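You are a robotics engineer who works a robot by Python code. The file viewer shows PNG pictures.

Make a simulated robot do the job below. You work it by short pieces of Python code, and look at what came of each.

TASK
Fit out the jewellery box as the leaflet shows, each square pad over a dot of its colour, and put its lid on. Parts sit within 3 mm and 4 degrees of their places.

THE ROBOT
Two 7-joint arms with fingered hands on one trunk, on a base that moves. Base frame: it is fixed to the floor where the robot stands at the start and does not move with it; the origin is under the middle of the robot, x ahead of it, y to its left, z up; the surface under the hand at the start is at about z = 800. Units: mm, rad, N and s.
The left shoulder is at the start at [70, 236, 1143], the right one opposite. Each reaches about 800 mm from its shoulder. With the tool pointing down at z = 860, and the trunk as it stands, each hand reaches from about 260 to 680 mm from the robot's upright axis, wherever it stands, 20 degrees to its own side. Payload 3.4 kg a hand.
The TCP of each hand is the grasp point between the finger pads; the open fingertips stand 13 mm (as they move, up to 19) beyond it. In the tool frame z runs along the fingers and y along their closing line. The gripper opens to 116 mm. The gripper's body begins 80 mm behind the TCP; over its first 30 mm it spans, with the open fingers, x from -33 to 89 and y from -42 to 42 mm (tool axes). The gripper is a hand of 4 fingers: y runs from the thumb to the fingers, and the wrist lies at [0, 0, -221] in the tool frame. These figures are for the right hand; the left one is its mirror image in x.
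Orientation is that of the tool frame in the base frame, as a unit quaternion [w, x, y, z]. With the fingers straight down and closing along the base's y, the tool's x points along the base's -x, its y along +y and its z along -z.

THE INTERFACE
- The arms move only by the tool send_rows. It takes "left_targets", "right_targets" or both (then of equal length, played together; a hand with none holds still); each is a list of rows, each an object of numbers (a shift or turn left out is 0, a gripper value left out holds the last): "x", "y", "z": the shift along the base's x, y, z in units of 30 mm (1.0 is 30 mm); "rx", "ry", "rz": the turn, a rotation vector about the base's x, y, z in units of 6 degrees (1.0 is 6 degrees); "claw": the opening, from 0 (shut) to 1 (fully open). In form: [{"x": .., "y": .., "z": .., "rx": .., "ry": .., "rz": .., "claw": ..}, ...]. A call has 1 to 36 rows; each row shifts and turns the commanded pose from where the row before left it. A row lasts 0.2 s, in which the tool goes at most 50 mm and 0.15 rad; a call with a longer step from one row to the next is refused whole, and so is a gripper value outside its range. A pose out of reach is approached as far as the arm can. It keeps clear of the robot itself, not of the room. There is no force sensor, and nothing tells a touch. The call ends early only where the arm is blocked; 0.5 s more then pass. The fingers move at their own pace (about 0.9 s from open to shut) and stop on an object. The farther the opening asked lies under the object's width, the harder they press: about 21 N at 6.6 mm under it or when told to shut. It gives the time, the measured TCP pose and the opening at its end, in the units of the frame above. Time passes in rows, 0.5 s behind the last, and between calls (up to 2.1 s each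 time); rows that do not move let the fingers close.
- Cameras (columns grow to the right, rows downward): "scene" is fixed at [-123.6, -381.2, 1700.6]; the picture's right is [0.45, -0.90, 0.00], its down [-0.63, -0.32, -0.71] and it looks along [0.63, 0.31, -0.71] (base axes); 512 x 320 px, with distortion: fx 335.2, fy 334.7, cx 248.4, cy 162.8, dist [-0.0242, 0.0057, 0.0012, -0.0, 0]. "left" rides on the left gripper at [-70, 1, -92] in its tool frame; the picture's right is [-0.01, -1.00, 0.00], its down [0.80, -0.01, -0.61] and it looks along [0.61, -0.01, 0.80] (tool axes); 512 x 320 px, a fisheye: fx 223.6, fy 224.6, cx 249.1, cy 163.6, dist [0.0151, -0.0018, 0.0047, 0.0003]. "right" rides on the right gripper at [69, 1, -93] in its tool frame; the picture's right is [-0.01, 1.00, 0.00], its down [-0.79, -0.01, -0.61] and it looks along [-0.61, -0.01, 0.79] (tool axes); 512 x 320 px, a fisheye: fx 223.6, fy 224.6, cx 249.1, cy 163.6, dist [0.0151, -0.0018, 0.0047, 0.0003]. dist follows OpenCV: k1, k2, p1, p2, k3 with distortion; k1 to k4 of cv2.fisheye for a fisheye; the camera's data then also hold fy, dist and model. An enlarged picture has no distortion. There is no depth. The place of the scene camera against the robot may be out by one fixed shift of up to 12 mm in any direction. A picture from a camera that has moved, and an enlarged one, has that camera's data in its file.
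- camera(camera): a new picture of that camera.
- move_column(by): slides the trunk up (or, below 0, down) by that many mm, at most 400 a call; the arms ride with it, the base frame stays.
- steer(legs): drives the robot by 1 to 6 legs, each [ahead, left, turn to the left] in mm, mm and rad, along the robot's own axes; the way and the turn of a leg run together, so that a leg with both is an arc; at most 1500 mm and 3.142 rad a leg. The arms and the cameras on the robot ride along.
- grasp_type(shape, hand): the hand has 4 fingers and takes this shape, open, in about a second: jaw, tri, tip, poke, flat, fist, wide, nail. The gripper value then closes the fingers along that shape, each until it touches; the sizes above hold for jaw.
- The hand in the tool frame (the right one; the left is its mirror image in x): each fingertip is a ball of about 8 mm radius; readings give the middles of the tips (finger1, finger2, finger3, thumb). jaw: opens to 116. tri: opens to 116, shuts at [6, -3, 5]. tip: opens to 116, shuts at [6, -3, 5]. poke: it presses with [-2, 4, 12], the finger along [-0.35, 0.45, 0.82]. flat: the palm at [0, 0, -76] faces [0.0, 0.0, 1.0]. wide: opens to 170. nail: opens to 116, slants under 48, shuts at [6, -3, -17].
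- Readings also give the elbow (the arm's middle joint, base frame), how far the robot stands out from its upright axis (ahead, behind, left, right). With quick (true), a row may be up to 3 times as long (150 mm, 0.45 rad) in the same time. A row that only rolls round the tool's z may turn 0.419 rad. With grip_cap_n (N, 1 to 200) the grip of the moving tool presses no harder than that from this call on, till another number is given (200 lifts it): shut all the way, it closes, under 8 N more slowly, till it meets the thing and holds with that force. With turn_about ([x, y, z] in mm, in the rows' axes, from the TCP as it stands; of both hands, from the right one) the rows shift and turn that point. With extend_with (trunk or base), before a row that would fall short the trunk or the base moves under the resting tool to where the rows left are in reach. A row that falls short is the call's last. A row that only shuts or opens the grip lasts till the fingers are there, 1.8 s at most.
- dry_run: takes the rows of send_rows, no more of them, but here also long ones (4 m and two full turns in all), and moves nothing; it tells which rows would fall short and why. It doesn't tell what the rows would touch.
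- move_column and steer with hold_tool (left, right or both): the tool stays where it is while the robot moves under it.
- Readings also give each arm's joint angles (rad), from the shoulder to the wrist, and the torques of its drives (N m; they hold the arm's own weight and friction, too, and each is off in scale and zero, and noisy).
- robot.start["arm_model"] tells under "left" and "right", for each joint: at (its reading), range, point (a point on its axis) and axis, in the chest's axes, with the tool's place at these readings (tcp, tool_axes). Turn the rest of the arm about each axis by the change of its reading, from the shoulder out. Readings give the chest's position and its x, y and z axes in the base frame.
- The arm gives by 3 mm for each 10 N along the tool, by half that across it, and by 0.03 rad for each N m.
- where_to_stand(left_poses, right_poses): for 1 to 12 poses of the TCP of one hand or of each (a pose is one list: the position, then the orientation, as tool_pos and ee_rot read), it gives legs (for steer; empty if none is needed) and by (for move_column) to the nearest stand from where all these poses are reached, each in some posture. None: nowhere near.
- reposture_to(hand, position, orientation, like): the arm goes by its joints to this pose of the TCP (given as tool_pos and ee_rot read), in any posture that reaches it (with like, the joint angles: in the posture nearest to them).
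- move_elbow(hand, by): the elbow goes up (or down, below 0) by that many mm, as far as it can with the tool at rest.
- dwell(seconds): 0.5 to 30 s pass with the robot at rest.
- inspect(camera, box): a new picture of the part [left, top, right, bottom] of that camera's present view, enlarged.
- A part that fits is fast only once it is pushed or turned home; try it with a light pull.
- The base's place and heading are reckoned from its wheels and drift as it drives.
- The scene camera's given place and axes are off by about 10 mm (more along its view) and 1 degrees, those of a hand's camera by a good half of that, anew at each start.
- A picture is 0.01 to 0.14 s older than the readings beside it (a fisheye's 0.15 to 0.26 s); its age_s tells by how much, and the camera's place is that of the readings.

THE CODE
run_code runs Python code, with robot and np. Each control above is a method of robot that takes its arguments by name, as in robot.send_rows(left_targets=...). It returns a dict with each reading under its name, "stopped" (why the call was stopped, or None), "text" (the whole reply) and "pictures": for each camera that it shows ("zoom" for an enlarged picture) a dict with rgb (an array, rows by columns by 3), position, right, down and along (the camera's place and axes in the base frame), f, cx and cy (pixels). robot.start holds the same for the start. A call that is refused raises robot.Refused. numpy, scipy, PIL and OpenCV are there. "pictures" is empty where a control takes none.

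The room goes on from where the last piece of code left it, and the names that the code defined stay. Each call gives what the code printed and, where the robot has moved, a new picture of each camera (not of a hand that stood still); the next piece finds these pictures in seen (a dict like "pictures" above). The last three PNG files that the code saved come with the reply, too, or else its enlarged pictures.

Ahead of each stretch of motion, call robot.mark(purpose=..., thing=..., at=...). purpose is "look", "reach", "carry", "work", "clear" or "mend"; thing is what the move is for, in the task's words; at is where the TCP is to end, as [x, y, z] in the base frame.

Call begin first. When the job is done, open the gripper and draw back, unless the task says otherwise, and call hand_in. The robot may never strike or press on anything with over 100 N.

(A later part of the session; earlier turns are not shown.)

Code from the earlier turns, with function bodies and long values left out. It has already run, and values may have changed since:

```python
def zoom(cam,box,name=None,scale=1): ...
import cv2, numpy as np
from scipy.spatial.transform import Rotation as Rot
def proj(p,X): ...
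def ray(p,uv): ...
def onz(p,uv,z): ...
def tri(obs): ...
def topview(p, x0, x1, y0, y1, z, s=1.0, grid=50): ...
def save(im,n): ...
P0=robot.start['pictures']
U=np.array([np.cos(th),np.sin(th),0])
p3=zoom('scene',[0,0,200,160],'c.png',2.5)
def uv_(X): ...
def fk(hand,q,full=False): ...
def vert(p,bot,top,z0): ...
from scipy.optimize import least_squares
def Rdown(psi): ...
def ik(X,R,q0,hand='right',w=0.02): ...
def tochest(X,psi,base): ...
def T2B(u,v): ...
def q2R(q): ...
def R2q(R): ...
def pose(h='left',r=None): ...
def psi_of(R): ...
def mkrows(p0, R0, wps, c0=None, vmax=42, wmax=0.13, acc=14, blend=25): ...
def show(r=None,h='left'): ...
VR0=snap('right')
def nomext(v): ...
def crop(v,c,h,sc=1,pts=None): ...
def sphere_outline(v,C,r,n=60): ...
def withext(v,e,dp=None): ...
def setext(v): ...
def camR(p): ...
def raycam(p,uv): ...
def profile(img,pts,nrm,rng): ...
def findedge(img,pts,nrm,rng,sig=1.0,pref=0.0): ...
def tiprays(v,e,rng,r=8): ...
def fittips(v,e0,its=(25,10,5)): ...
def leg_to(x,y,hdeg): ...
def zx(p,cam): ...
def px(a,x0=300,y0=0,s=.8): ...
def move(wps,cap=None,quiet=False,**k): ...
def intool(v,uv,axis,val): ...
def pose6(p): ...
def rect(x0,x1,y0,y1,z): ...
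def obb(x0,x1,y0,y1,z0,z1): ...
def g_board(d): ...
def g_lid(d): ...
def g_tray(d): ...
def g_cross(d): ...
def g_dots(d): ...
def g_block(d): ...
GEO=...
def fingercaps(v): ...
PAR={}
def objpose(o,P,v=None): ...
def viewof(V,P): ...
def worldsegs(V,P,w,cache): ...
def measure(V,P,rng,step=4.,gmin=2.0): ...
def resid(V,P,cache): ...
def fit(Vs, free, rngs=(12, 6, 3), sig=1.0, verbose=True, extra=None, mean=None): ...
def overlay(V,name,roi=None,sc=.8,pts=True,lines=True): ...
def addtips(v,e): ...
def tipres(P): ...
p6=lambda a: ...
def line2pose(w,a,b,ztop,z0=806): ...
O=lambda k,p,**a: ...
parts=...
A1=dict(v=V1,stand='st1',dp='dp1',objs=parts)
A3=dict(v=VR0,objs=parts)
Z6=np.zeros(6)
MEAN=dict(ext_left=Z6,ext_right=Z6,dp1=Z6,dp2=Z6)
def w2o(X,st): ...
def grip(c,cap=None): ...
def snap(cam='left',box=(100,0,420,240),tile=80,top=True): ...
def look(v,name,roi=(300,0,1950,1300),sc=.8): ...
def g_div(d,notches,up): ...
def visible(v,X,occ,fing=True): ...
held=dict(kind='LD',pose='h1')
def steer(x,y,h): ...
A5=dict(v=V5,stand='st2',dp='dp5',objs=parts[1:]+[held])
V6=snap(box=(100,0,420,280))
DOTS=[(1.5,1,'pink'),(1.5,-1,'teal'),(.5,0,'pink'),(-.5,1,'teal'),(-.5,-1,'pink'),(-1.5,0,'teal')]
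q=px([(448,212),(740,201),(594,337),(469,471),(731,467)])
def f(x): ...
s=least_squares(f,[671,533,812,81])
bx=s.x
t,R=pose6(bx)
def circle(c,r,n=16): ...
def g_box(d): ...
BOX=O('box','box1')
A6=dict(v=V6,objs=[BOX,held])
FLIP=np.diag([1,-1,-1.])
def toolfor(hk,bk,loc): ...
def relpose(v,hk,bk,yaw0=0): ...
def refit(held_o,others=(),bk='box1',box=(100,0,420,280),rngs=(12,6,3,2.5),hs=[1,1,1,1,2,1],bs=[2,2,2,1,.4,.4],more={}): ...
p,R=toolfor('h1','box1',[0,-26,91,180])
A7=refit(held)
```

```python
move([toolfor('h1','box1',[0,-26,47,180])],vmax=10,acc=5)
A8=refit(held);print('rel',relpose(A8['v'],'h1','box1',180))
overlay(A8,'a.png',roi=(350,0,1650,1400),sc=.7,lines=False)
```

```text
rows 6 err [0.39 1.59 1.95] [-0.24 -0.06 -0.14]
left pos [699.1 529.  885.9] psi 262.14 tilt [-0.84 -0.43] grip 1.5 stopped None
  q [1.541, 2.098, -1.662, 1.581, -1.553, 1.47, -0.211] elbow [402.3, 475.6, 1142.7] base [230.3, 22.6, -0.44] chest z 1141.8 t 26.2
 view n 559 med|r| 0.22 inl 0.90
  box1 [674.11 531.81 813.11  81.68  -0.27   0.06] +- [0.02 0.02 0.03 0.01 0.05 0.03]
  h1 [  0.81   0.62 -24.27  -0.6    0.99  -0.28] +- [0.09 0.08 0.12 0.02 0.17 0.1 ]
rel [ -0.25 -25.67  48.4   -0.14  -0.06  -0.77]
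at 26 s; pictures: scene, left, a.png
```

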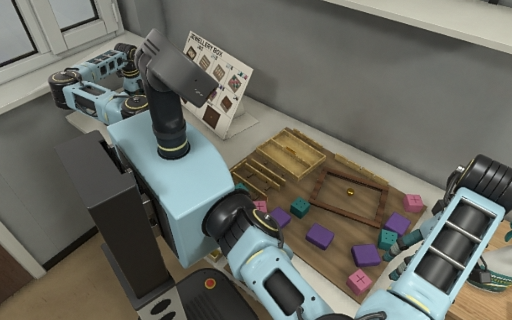

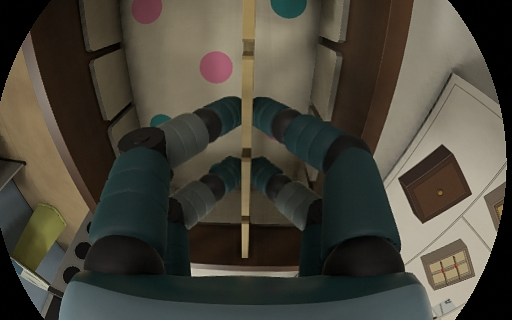

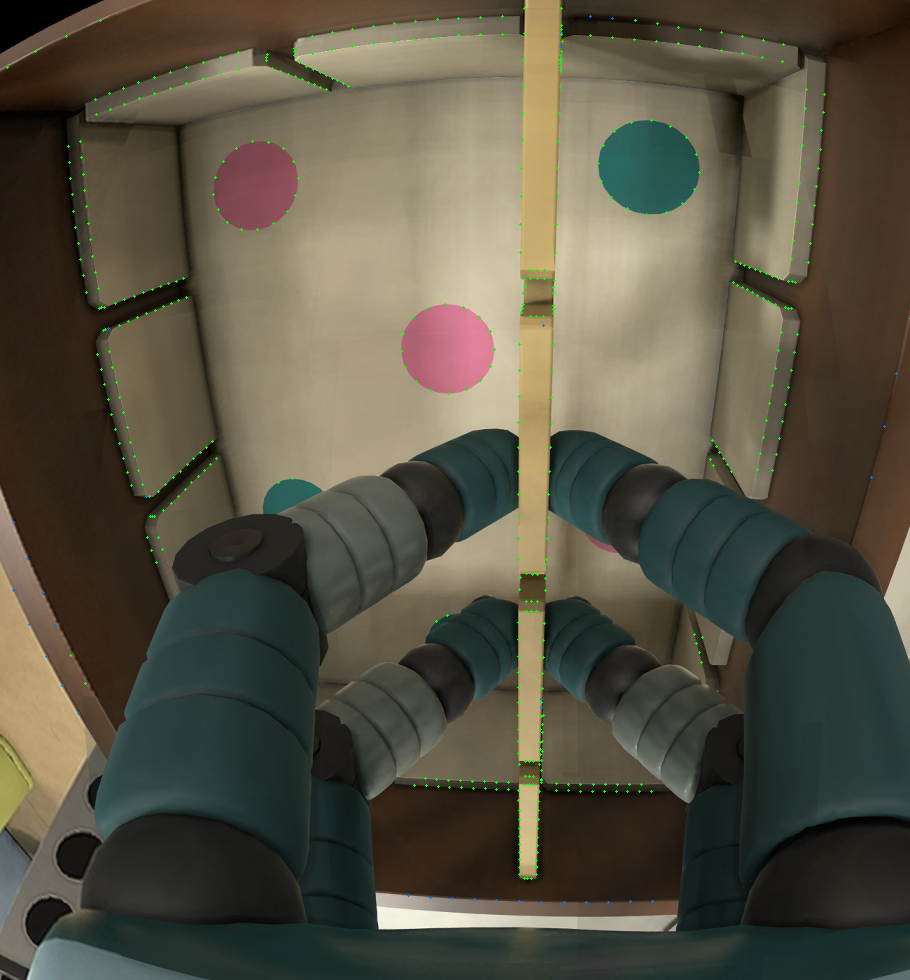

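```python
hk=PAR['h1'].copy();hk[5]=0.0;PAR['h1m']=hk
robot.mark(purpose='work',thing='first long divider',at=toolfor('h1m','box1',[0,-26,0,180])[0].tolist())
move([toolfor('h1m','box1',[0.3,-26,42,180]),toolfor('h1m','box1',[0.3,-26,-1.0,180])],vmax=8,acc=4,blend=2)
A9=refit(held);print('rel',relpose(A9['v'],'h1','box1',180))
overlay(A9,'a.png',roi=(350,0,1650,1400),sc=.7,lines=False)
```

```text
rows 8 err [-1.08 -1.51  0.79] [-0.1  -0.3  -0.15]
left pos [698.6 527.7 837.3] psi 262.14 tilt [-0.41 -0.05] grip 1.8 stopped None
  q [1.55, 2.068, -1.813, 1.553, -1.555, 1.316, -0.211] elbow [412.1, 480.2, 1137.8] base [230.3, 22.6, -0.44] chest z 1141.5 t 28.1
 view n 404 med|r| 0.29 inl 0.96
  box1 [672.85 531.12 812.35  81.61  -0.19   0.01] +- [0.02 0.02 0.04 0.01 0.04 0.03]
  h1 [  0.67   0.54 -24.18  -0.54   0.85   0.15] +- [0.09 0.08 0.12 0.02 0.17 0.1 ]
rel [ -0.34 -26.35   0.68  -0.02   0.26   0.05]
at 28 s; pictures: scene, left, a.png
```

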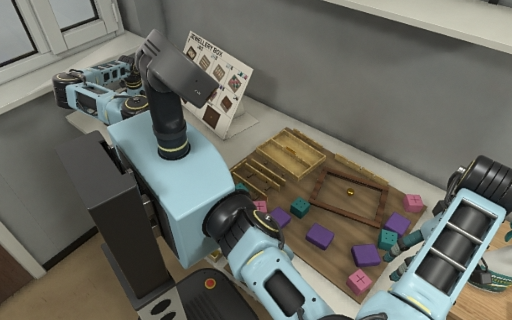

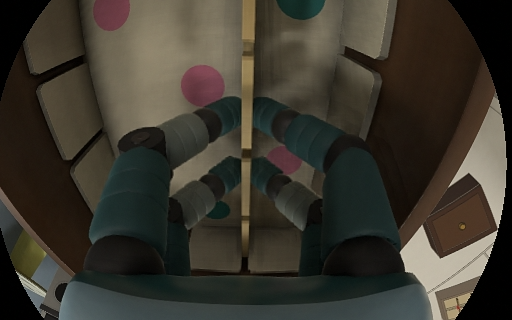

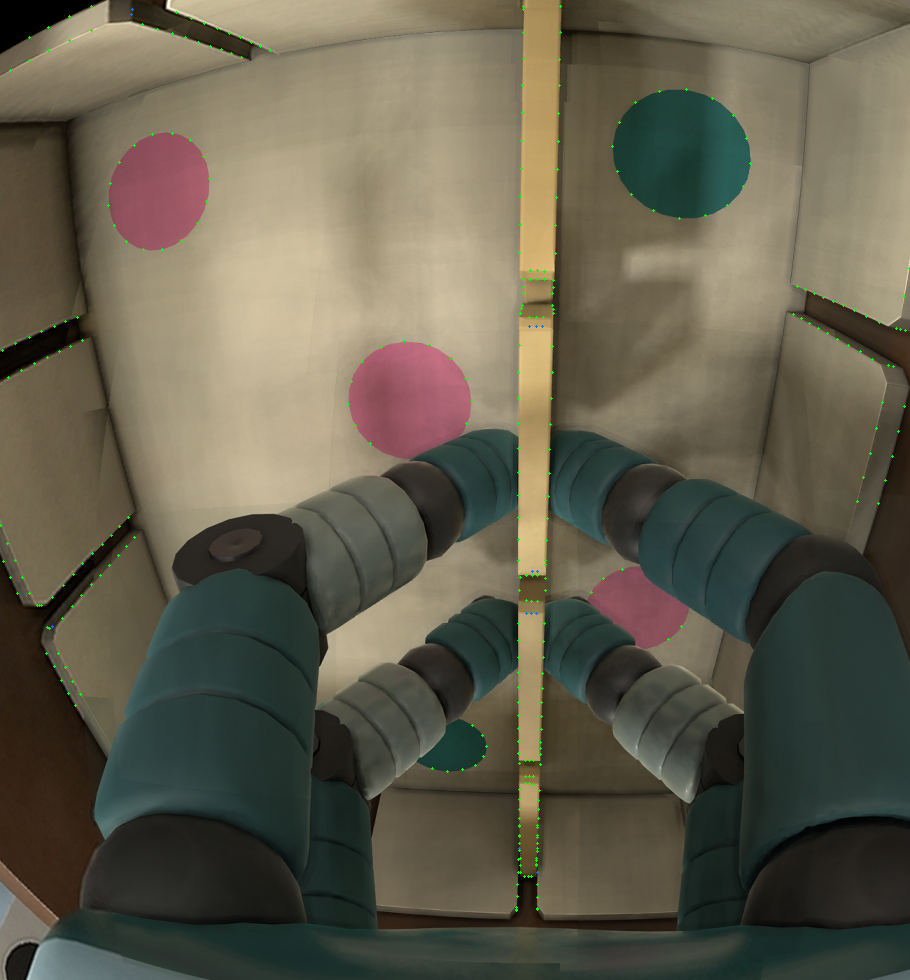

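```python
Lb=onz(V6,px([(1141,337),(796,940),(1008,612)]),806);print(Lb)
w=viewof(A1,PAR);print(onz(w,px([(312,655),(161,453)]),806))
# leaflet's upper right corner from two hand views
print(tri([(V6,px((1300,425))),(VR0,px((1116,800),0,0,.6))]))
for z in (1060,1090,1120): print(z,onz(VR0,px([(1116,805)],0,0,.6),z),onz(p3,np.array([[1033,162]])/2.5,z))
robot.mark(purpose='clear',thing='first long divider',at=[565,420,990])
grip(11/116)
p,R=pose()
move([(p+[0,0,25],R),(p+[-18,2,75],R),(p+[-25,0,140],R)],vmax=25,acc=8,blend=15)
LDa=dict(kind='LD',pose='LDa');LDa['in']='box1';PAR['LDa']=np.array([0,-26,0.3,0,0,0.])
A10=refit(None,[LDa],more=dict(LDa=[1,1,1,1,2,1]));overlay(A10,'a.png',roi=(450,0,1750,1200),sc=.7,lines=False)
```

```text
[[906.43 546.82 806.  ]
 [741.18 165.9  806.  ]
 [849.12 413.13 806.  ]]
[[740.68 160.71 806.  ]
 [913.32  84.07 806.  ]]
(array([955.99, 504.32, 991.56]), [103.82413191605549, 103.82413191605532])
1060 [[1081.55  529.5  1060.  ]] [[1080.86  509.95 1060.  ]]
1090 [[ 961.04  409.26 1090.  ]] [[1024.45  468.22 1090.  ]]
1120 [[ 840.53  289.01 1120.  ]] [[ 968.04  426.49 1120.  ]]
grip 10.9 [[-19.4, 13.2, 4.9], [19.6, 13.0, 5.2], [18.7, -13.7, 4.3], [-19.4, -13.4, 3.9]] [699.2 528.3 834.8]
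rows 8 err [ 0.  -1.5 -0.5] [ 0.5   0.13 -0.  ]
left pos [674.2 526.8 974.3] psi 262.13 tilt [-0.71  0.29] grip 11.7 stopped None
  q [1.529, 2.187, -1.398, 1.676, -1.538, 1.716, -0.202] elbow [377.1, 477.4, 1155.3] base [230.3, 22.6, -0.44] chest z 1143.3 t 31.4
 view n 693 med|r| 0.18 inl 0.98
  box1 [673.76 530.89 814.64  81.62  -0.1    0.19] +- [0.03 0.02 0.05 0.01 0.05 0.04]
  LDa [ -0.5  -26.11   1.08  -0.04   0.32   0.23] +- [0.16 0.11 0.37 0.05 0.24 0.39]
at 31 s; pictures: scene, left, a.png
```

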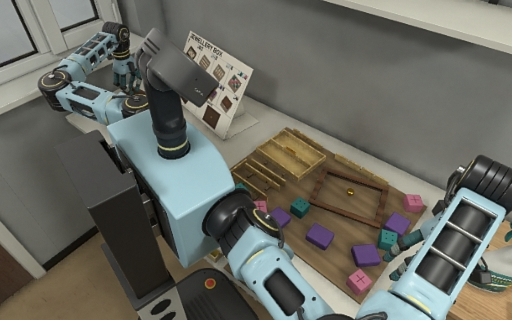

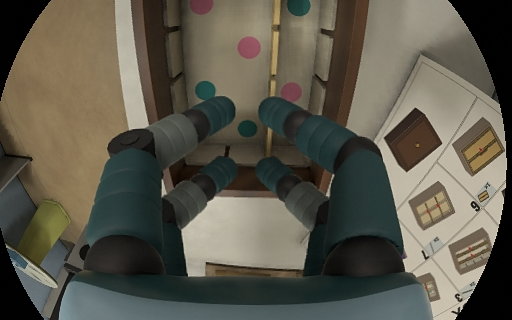

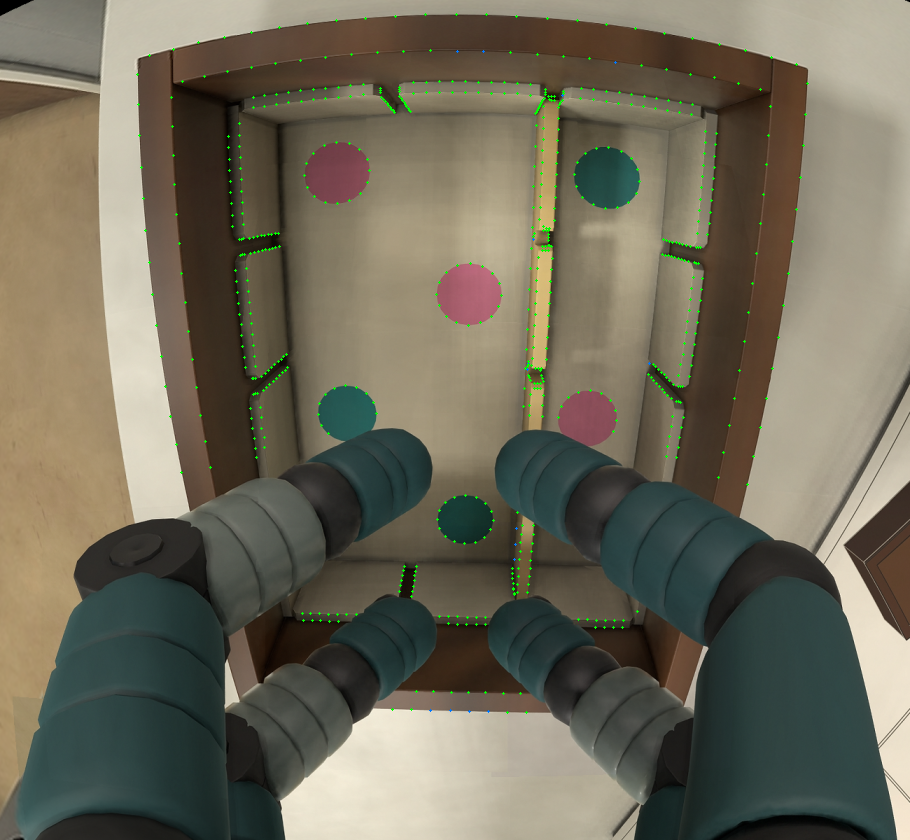

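```python
w=viewof(A3,PAR);N=onz(w,p6([(576,640),(531,630),(488,621)]),839.7);print(N)
d=N[0]-N[2];PAR['LD2']=np.r_[N[1][:2],806,np.degrees(np.arctan2(d[1],d[0]))]
o=O('LD','LD2');o['in']='brd';LD2o=o
B1=dict(A1);B3=dict(A3);B5=dict(A5)
for B in (B1,B3,B5): B['objs']=B['objs']+[o]
fit([B1,B3,B5],dict(LD2=[4,4,0,2]),rngs=(10,6,3))
overlay(B3,'a.png',roi=(700,900,1150,1150),sc=2.5,pts=False)
HOME=(230,22,-25.3)
Xc,Rc=tochest(w2o([*PAR['LD2'][:2],835],'st2'),PAR['LD2'][3]+180,(222,-15,-74));print(Xc,ik(Xc,Rc,np.array([1.7,0.8,-1.3,1.2,-1.3,1.4,2]),'left'))
```

```text
[[ 819.96 -310.52  839.7 ]
 [ 803.63 -361.06  839.7 ]
 [ 789.89 -410.25  839.7 ]]
 view n 1357 med|r| 0.26 inl 0.96
 view n 1576 med|r| 0.25 inl 0.93
 view n 974 med|r| 0.35 inl 0.86
  LD2 [ 807.9  -363.1   806.     74.24] +- [0.12 0.08 0.   0.09]
[ 491.91  465.18 -307.  ] (array([ 1.4 ,  1.19, -1.61,  1.33, -1.58,  1.36,  1.16]), np.float64(0.000220274332371596))
at 31 s; pictures: a.png
```

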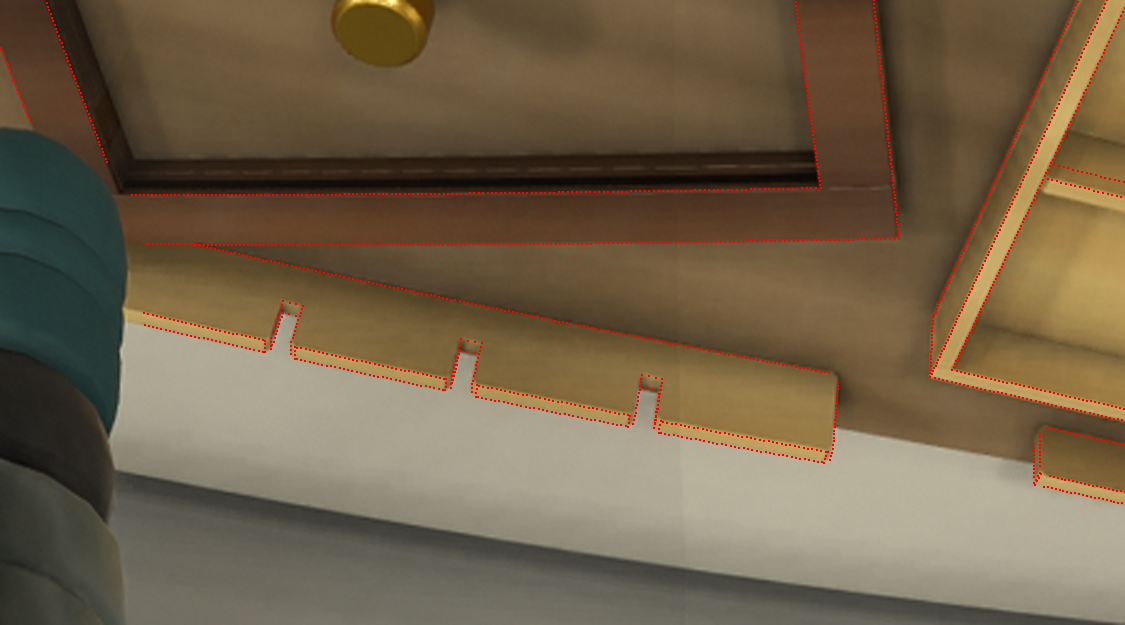

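```python
d=ray(P0['scene'],[[512,45],[420,22],[335,0]]);o_=P0['scene']['position']
for u in (750,850,950): print(u,uv_(o_+d*((u-o_@U)/(d@U))[:,None]))
G=w2o([*PAR['LD2'][:2],835],'st2')
robot.mark(purpose='reach',thing='second long divider',at=G.tolist())
move([([610,410,990],Rdown(272),0.2)])
steer(224,-10,-68)
```

```text
750 [[750.0, -415.0, 1412.0], [750.0, -239.0, 1410.0], [750.0, -35.0, 1410.0]]
850 [[850.0, -417.0, 1376.0], [850.0, -219.0, 1373.0], [850.0, 11.0, 1373.0]]
950 [[950.0, -419.0, 1339.0], [950.0, -199.0, 1336.0], [950.0, 57.0, 1336.0]]
rows 6 err [-1.5  3.3 -0.9] [-0.24 -0.09 -0.06]
left pos [608.5 413.3 989.1] psi 271.94 tilt [ 0.09 -0.24] grip 23.6 stopped None
  q [1.588, 2.423, -1.339, 2.234, -1.426, 1.766, 0.304] elbow [314.8, 465.4, 1145.1] base [230.3, 22.6, -0.44] chest z 1143.4 t 33.3
leg [ 19.86 -27.57  -0.74]
left pos [767.3  32.2 989.6] psi 230.57 tilt [-0.11 -0.31] grip 23.6 stopped None
  q [1.588, 2.423, -1.339, 2.234, -1.426, 1.766, 0.304] elbow [582.1, 265.3, 1148.2] base [226.1, -12.0, -1.166] chest z 1144.4 t 35.9
at 36 s; pictures: scene, right, left
```

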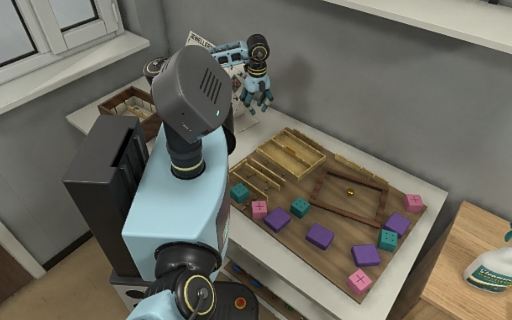

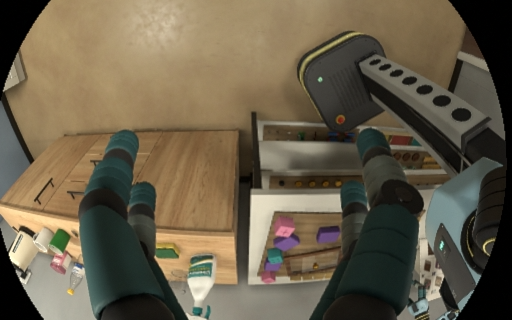

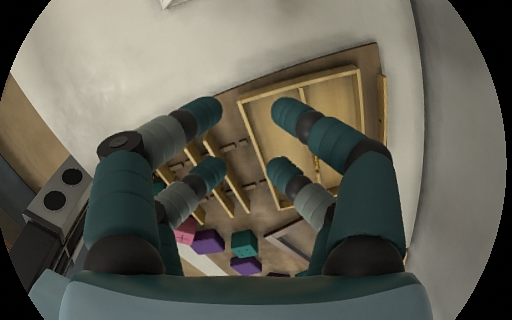

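```python
psi=PAR['LD2'][3]+180
move([([800,-270,960],Rdown(250),0.16),(G+[0,0,55],Rdown(psi),16/116)],blend=50)
def boardfit(objs,st,prev,box=(100,0,420,280),extra_free={},rngs=(40,25,12,6,3),extra_objs=[]):
    v=snap(box=box);k='dp_%d'%len(PAR);PAR[k]=np.zeros(6);MEAN[k]=Z6
    if st not in PAR: PAR[st]=PAR[prev].copy()
    A=dict(v=v,stand=st,dp=k,objs=objs+extra_objs)
    fit([A],{st:[6,6,1]},rngs=rngs[:-1],verbose=False)
    fr={st:[6,6,1],k:[0,0,1,.003,.003,0]};fr.update(extra_free);fit([A],fr,rngs=(5,3));return A
ON={o['pose']:o for o in parts+[LD2o]};del ON['LD1']
A11=boardfit(list(ON.values()),'st3','st2',extra_free=dict(LD2=[1,1,0,.5]))
overlay(A11,'a.png',roi=(300,0,1750,1400),sc=.7,lines=True,pts=False)
```

```text
rows 13 err [ 1.45  0.48 -0.2 ] [-0.07  0.09 -0.18]
left pos [ 807.3 -363.   889.8] psi 254.06 tilt [-0.09 -0.07] grip 16.6 stopped None
  q [1.363, 0.958, -1.356, 1.216, -1.696, 1.571, 1.134] elbow [732.3, -64.0, 1117.8] base [226.1, -12.0, -1.166] chest z 1146.1 t 39.6
 view n 362 med|r| 0.29 inl 0.93
  st3 [-0.78  3.09  0.25] +- [0.24 0.15 0.04]
  dp_38 [0.   0.   0.15 0.16 0.04 0.  ] +- [0.   0.   0.08 0.06 0.02 0.  ]
  LD2 [ 808.35 -363.16  806.     74.35] +- [0.09 0.14 0.   0.05]
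at 40 s; pictures: scene, left, a.png
```

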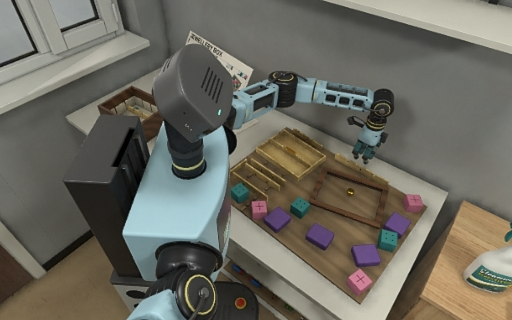

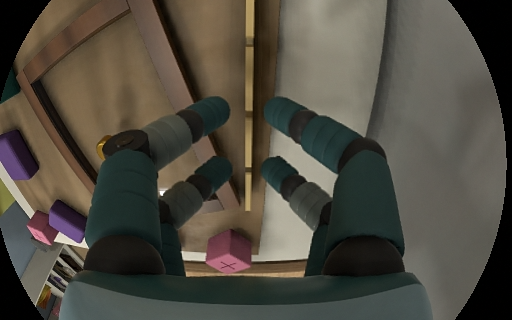

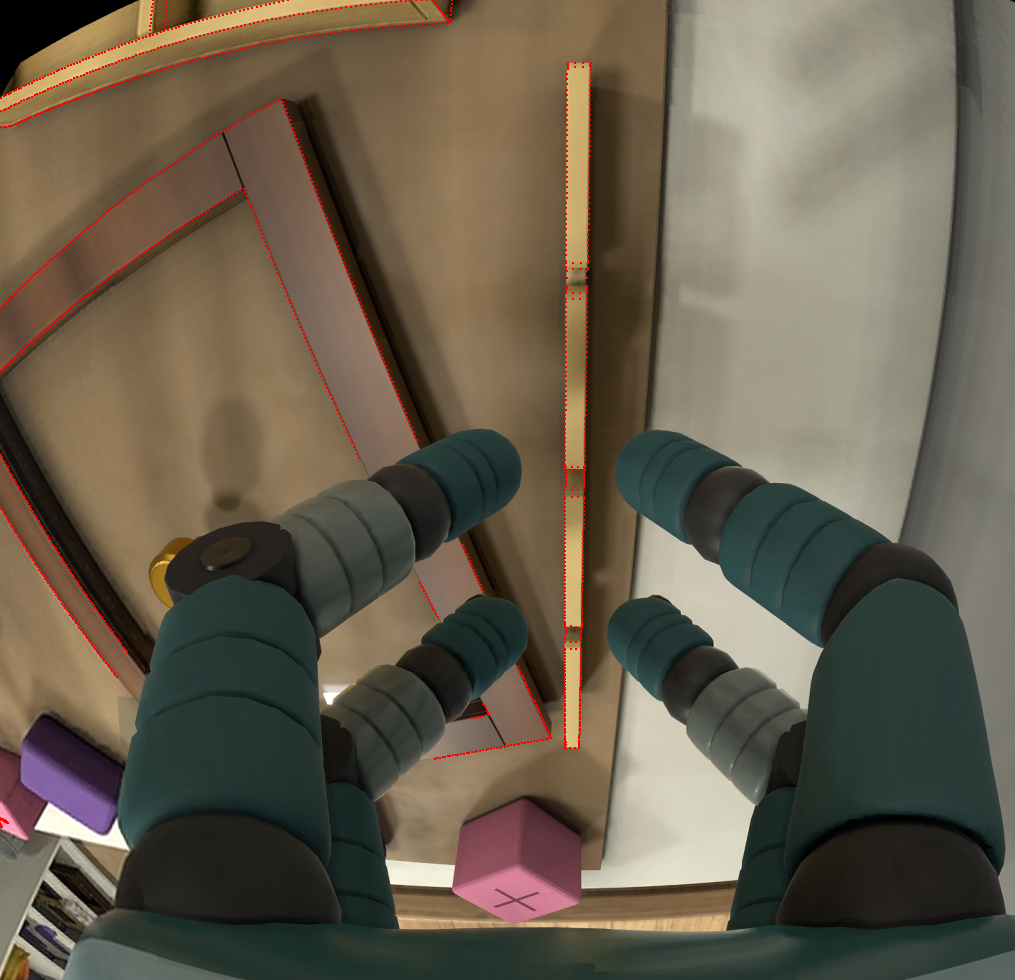

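```python
def inreading(A,t,R):
    w=viewof(A,PAR);v=A['v'];M=v['tR']@w['tR'].T;return v['tp']+M@(t-w['tp']),M@R
def graspfor(A,o,loc,yaw):
    t,R=objpose(o,PAR);return inreading(A,t+R@np.array(loc,float),R@Rot.from_euler('z',yaw,degrees=True).as_matrix()@FLIP)
g,Rg=graspfor(A11,LD2o,[0,0,24.4],180);print(g,psi_of(Rg))
move([(g+[0,0,30],Rg),(g,Rg)],vmax=22,acc=9,blend=8)
grip(0,cap=14)
p,R=pose()
robot.mark(purpose='carry',thing='second long divider',at=[560,-280,970])
move([(p+[0,0,70],R),([720,-335,965],Rdown(248)),([570,-260,970],Rdown(232))],vmax=40,acc=10,blend=40)
```

```text
[ 807.56 -367.53  834.62] 254.0965683483554
rows 5 err [-1.26 -1.67 -0.42] [ 0.26  0.1  -0.04]
left pos [ 806.3 -369.2  834.2] psi 254.06 tilt [-0.07  0.09] grip 16.6 stopped None
  q [1.332, 0.918, -1.457, 1.148, -1.67, 1.44, 1.119] elbow [724.4, -76.1, 1100.0] base [226.1, -12.0, -1.166] chest z 1140.8 t 41.2
grip 2.1 [[-19.0, 8.2, 4.3], [19.6, 7.8, 5.2], [18.7, -7.1, 4.6], [-19.0, -7.3, 3.9]] [ 807.3 -368.1  834.3]
rows 12 err [ 0.5 -0.5 -1.1] [-0.11 -0.56  0.05]
left pos [ 570.5 -260.5  968.9] psi 232.06 tilt [ 0.56 -0.11] grip 2.0 stopped None
  q [1.484, 1.162, -1.311, 2.281, -1.491, 1.731, 1.625] elbow [744.5, -12.6, 1138.6] base [226.1, -12.0, -1.166] chest z 1145.4 t 45.3
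at 45 s; pictures: scene, left
```

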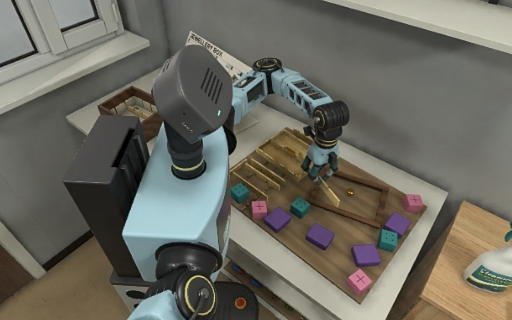

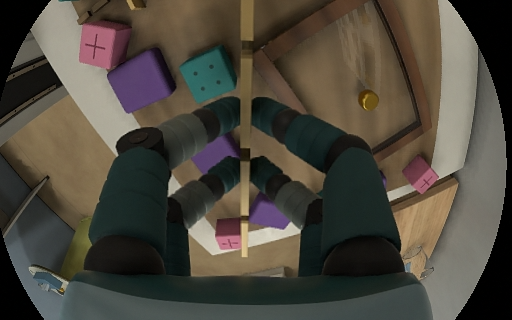

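```python
PAR['h2']=np.array([0.3,0.3,-24.4,-.3,0,0]);held2=dict(kind='LD',pose='h2');held2['in']='tool'
pt,Rt=toolfor('h2','box1',[0,26,100,180])
robot.mark(purpose='carry',thing='second long divider',at=toolfor('h2','box1',[0,26,0,180])[0].tolist())
steer(*HOME)
move([([675,280,980],Rdown(267)),(pt+[2,-25,35],Rt),(pt,Rt)],blend=30)
def boxfit(held_o,others,box=(100,0,420,280),more={},first=(40,25,12,6),hs=[1,1,1,1,2,1]):
    v=snap(box=box);A=dict(v=v,objs=[BOX]+list(others));oc=[]
    if held_o:
        Ah=dict(v=v,objs=[held_o]);fit([Ah],{held_o['pose']:hs},rngs=(14,8,4),verbose=False);A['objs']=A['objs']+[dict(held_o,occ=True)]
    fit([A],dict(box1=[5,5,2,1,.1,.1]),rngs=first,verbose=False)
    A['objs']=[BOX]+list(others)+([held_o] if held_o else []);fr=dict(box1=[2,2,2,1,.4,.4]);fr.update(more)
    if held_o: fr[held_o['pose']]=hs
    fit([A],fr,rngs=(5,3,2.5));return A
A12=boxfit(held2,[LDa]);print('rel',relpose(A12['v'],'h2','box1',180))
overlay(A12,'a.png',roi=(450,0,1850,1300),sc=.7,lines=False)
```

```text
leg [-22.27  26.98   0.73]
left pos [650.7  72.9 968.5] psi 274.78 tilt [0.39 0.26] grip 1.9 stopped None
  q [1.484, 1.161, -1.311, 2.278, -1.489, 1.731, 1.625] elbow [610.9, 370.1, 1141.1] base [229.2, 19.7, -0.421] chest z 1144.0 t 47.8
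rows 14 err [-0.02 -2.16  0.31] [0.05 0.25 0.05]
left pos [647.6 533.3 939.3] psi 261.97 tilt [-0.17 -0.15] grip 2.1 stopped None
  q [1.478, 2.25, -1.485, 1.742, -1.51, 1.576, -0.222] elbow [349.2, 479.2, 1157.4] base [229.1, 19.7, -0.421] chest z 1142.5 t 51.7
 view n 734 med|r| 0.29 inl 0.96
  box1 [669.37 532.71 812.29  81.92  -0.29   0.09] +- [0.02 0.02 0.05 0.01 0.05 0.04]
  h2 [ -0.2    0.08 -23.26  -0.66   0.02   0.19] +- [0.09 0.08 0.12 0.02 0.18 0.09]
rel [ -2.5   21.08 103.86  -0.61  -0.43   0.1 ]
at 52 s; pictures: scene, right, left, a.png
```

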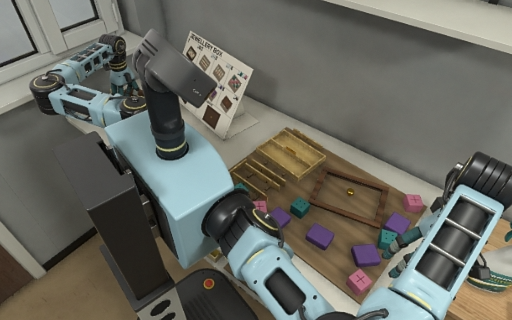

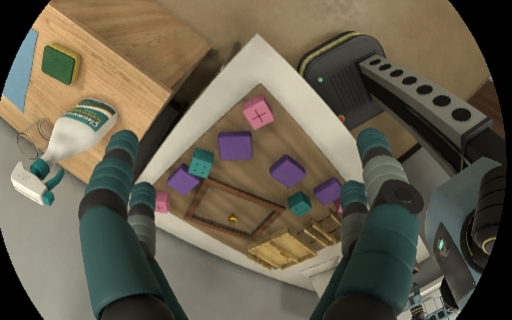

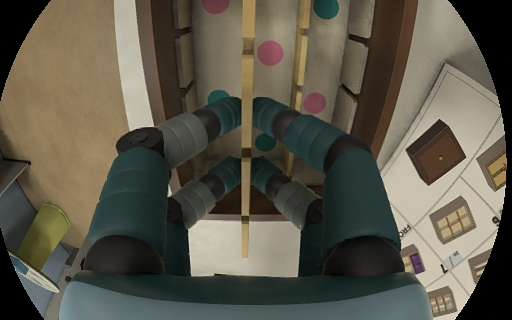

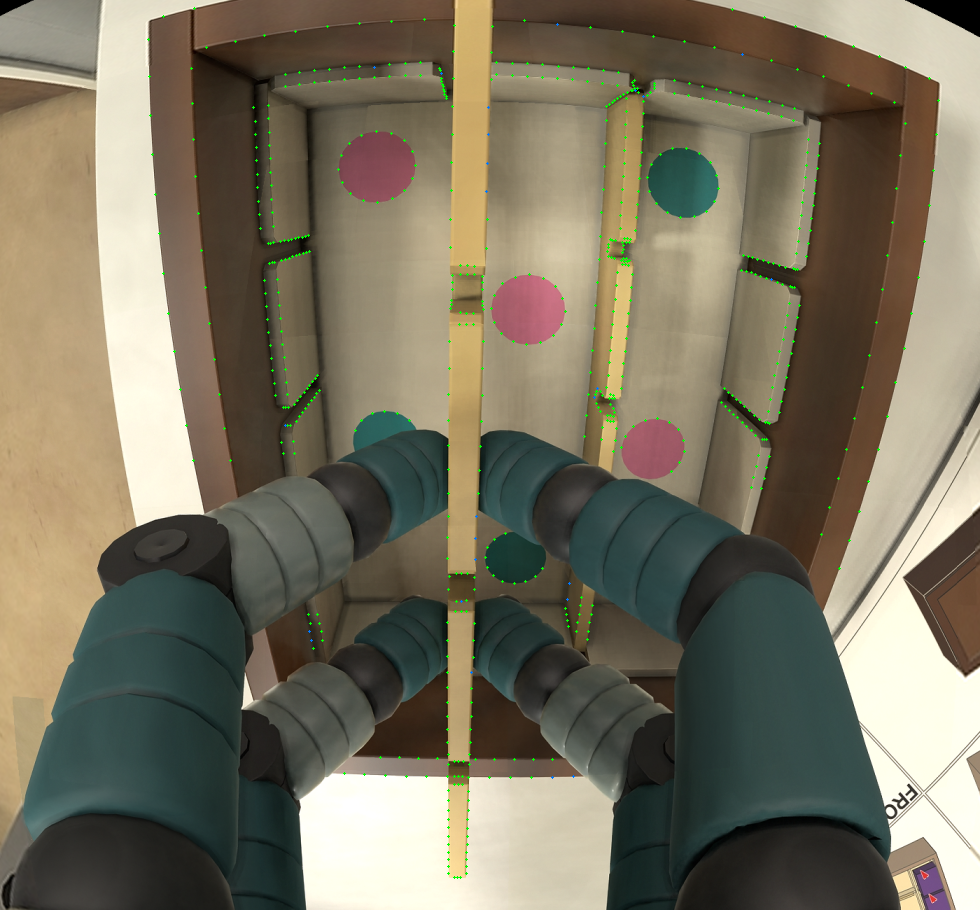

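```python
move([toolfor('h2','box1',[0.1,26,90,180])],vmax=12,acc=6,quiet=True)
A13=boxfit(held2,[LDa],first=(12,6));print('rel',relpose(A13['v'],'h2','box1',180))
```

```text
rows 3 err [0.9  1.7  0.39] [-0.04 -0.23  0.04]
 view n 703 med|r| 0.31 inl 0.93
  box1 [670.78 533.47 811.77  82.03  -0.26   0.03] +- [0.02 0.02 0.04 0.01 0.05 0.04]
  h2 [ -0.15   0.06 -23.4   -0.67  -0.04   0.11] +- [0.08 0.08 0.11 0.02 0.18 0.09]
rel [ 1.05 26.61 90.76 -0.08  0.2  -0.15]
at 53 s; pictures: scene, left, 429_zoom.png, 430_zoom.png, 431_zoom.png
```

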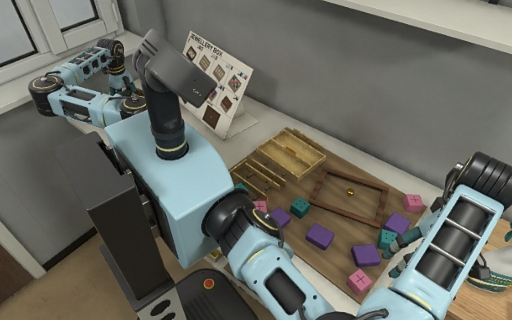

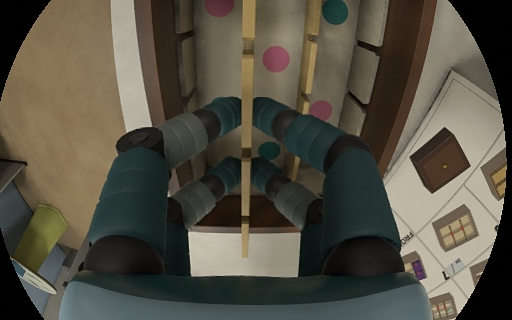

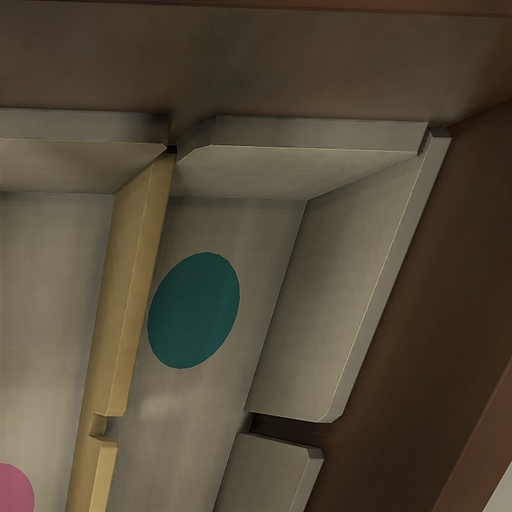

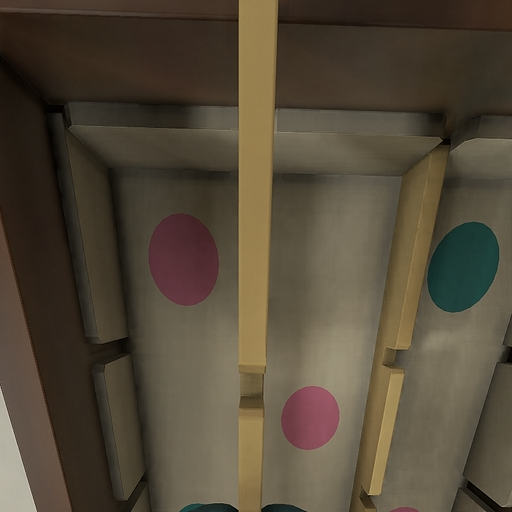

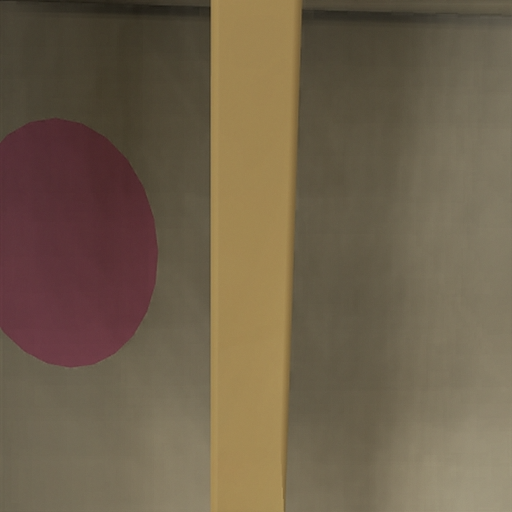

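```python
move([toolfor('h2','box1',[0.0,26,88.5,180]),toolfor('h2','box1',[0.0,26,47,180])],vmax=10,acc=2.5,blend=1,quiet=True)
A14=boxfit(held2,[LDa],first=(12,6));print('rel',relpose(A14['v'],'h2','box1',180))
overlay(A14,'a.png',roi=(550,0,1850,1400),sc=.45,lines=False)
```

```text
rows 8 err [-1.03  1.35  0.55] [-0.18 -0.18 -0.24]
 view n 631 med|r| 0.30 inl 0.94
  box1 [670.95 533.78 813.4   81.95  -0.17   0.14] +- [0.02 0.02 0.03 0.01 0.04 0.03]
  h2 [ -0.27   0.04 -23.1   -0.89  -0.03   0.46] +- [0.09 0.08 0.12 0.02 0.18 0.1 ]
rel [ 0.78 27.34 46.18 -0.37  0.31  0.32]
at 55 s; pictures: scene, left, a.png
```

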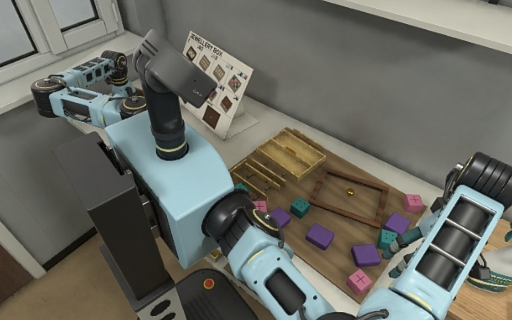

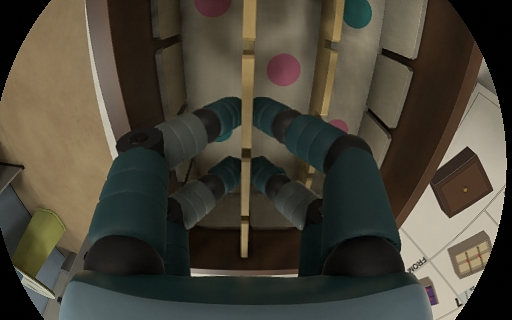

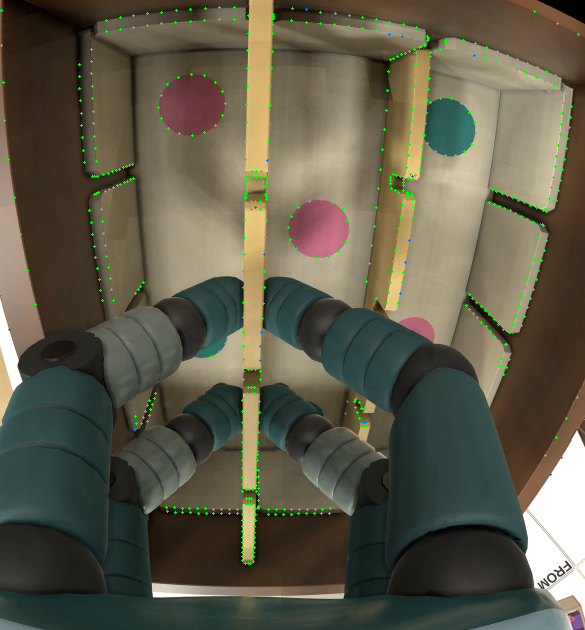

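```python
robot.mark(purpose='work',thing='second long divider',at=toolfor('h2','box1',[0,26,0,180])[0].tolist())
move([toolfor('h2','box1',[0.0,25.8,45,180]),toolfor('h2','box1',[0.0,25.8,-1,180])],vmax=8,acc=2,blend=1,quiet=True)
A15=boxfit(held2,[LDa],first=(12,6));print('rel',relpose(A15['v'],'h2','box1',180))
overlay(A15,'a.png',roi=(550,0,1850,1400),sc=.45,lines=False)
```

```text
rows 10 err [-0.99 -0.88 -0.13] [ 0.2 -0.1  0.2]
 view n 314 med|r| 0.44 inl 0.84
  box1 [670.7  533.58 812.89  81.77  -0.75  -0.28] +- [0.03 0.03 0.05 0.02 0.05 0.04]
  h2 [ -0.38   0.03 -22.95  -1.02  -0.12   0.62] +- [0.09 0.08 0.12 0.02 0.17 0.1 ]
rel [-0.66 26.42 -0.19  0.25 -0.6  -0.04]
at 58 s; pictures: scene, left, a.png
```

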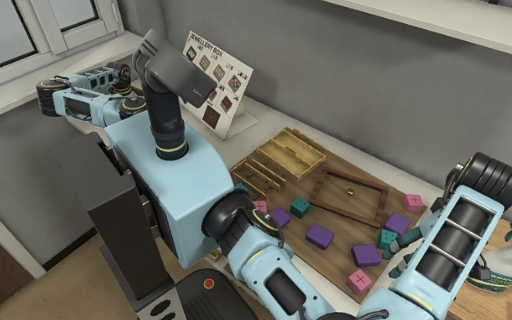

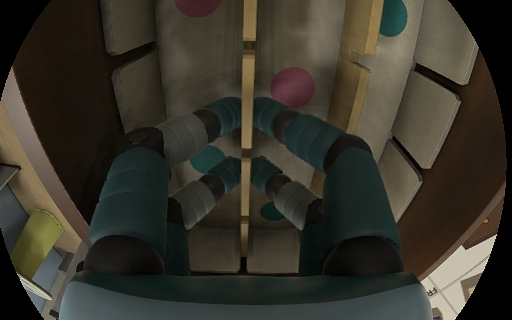

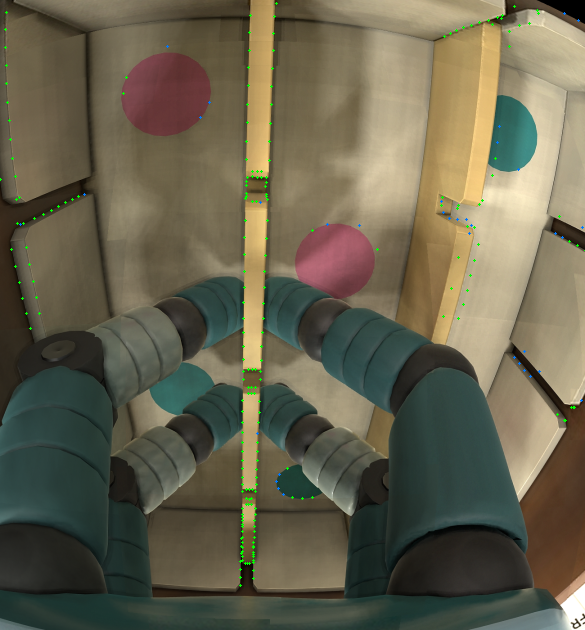

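```python
def boxrefit(A,held_o,others,more={},first=(40,25,12,6),hs=[1,1,1,1,2,1]):
    A['objs']=[BOX]+list(others)+([dict(held_o,occ=True)] if held_o else []);PAR['box1'][4:]=[-.15,.08]
    fit([A],dict(box1=[5,5,3,1,.1,.1]),rngs=first,verbose=False)
    A['objs']=[BOX]+list(others)+([held_o] if held_o else []);fr=dict(box1=[2,2,2,1,.4,.4]);fr.update(more)
    if held_o: fr[held_o['pose']]=hs
    fit([A],fr,rngs=(5,3,2.5))
boxrefit(A15,held2,[LDa]);print('rel',relpose(A15['v'],'h2','box1',180))
overlay(A15,'a.png',roi=(550,0,1850,1400),sc=.45,lines=False)
```

```text
view n 468 med|r| 0.30 inl 0.97
  box1 [669.83 532.53 811.41  82.09  -0.48   0.03] +- [0.02 0.02 0.03 0.01 0.03 0.03]
  h2 [ -0.38   0.03 -22.95  -1.02  -0.12   0.62] +- [0.09 0.08 0.12 0.02 0.17 0.1 ]
rel [ 0.65 25.69  1.15 -0.08 -0.32  0.26]
at 58 s; pictures: a.png
```

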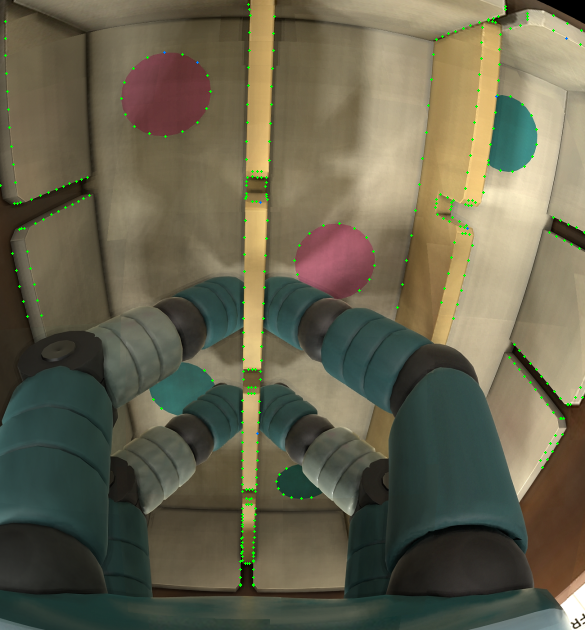

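```python
LDb=dict(kind='LD',pose='LDb');LDb['in']='box1';PAR['LDb']=np.array([0.6,25.8,0.6,0,0,0.]);del ON['LD2']
PAR['LD'][2]=30;PAR['LDa'][2]=0.3;PAR['LDb'][2]=0.3
def local(o,loc):
    t,R=objpose(o,PAR);return t+R@np.array(loc,float)
robot.mark(purpose='clear',thing='second long divider',at=[665,500,965])
grip(11/116)
p,R=pose();G=w2o(local(ON['SD2'],[-26,0,29]),'st2');print(G)
move([(p+[0,0,25],R),(p+[15,-2,75],R),(p+[22,-10,135],R)],vmax=28,acc=9,blend=15,quiet=True)
A16=boxfit(None,[LDa,LDb],more=dict(LDa=[1,1,1,1,2,1],LDb=[1,1,1,1,2,1]))
robot.mark(purpose='reach',thing='first short divider',at=G.tolist())
move([([668,280,965],Rdown(195)),([650,60,935],Rdown(120)),(G+[0,0,55],Rdown(73.3))],blend=60)
A17=boardfit(list(ON.values()),'st4','st2',extra_free=dict(SD1=[1,1,0,.5],SD2=[1,1,0,.5],SD3=[1,1,0,.5],pA=[1,1,0,1]))
overlay(A17,'a.png',roi=(300,0,1950,1400),sc=.65,lines=True,pts=False)
```

```text
grip 11.8 [[-18.8, 13.5, 4.5], [19.0, 12.8, 3.8], [19.0, -13.8, 4.8], [-19.1, -13.0, 3.3]] [646.6 537.6 833.9]
[605.59 -88.2  839.35]
rows 8 err [-1.5  0.8  0.2] [0. 0. 0.]
 view n 846 med|r| 0.22 inl 0.97
  box1 [671.45 534.33 813.14  81.91  -0.21   0.15] +- [0.03 0.02 0.05 0.01 0.05 0.04]
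  LDa [ -0.53 -26.23   0.47  -0.05   0.08   0.33] +- [0.14 0.1  0.33 0.05 0.23 0.32]
  LDb [ 0.54 25.64  0.37 -0.03  0.07 -0.18] +- [0.08 0.12 0.23 0.04 0.24 0.16]
rows 28 err [ 0.61 -1.6  -0.15] [-0.12 -0.23  0.44]
left pos [606.2 -89.8 894.2] psi 73.74 tilt [ 0.23 -0.11] grip 12.1 stopped None
  q [1.438, 0.536, -1.527, 1.979, -1.693, 1.593, -1.566] elbow [662.5, 212.5, 1114.8] base [229.1, 19.7, -0.421] chest z 1145.5 t 67.7
 view n 635 med|r| 0.39 inl 0.90
  st4 [ 0.66  0.34 -0.53] +- [0.07 0.06 0.01]
  dp_42 [ 0.    0.   -0.08  0.01 -0.14  0.  ] +- [0.   0.   0.05 0.03 0.02 0.  ]
  SD1 [556.32 -44.42 806.    73.35] +- [0.08 0.07 0.   0.08]
  SD2 [615.75 -62.29 806.    73.37] +- [0.06 0.08 0.   0.04]
  SD3 [645.46 -71.02 806.    73.4 ] +- [0.07 0.06 0.   0.05]
  pA [511.74 -28.67 806.    64.97] +- [1. 1. 0. 1.]
at 68 s; pictures: scene, left, a.png
```

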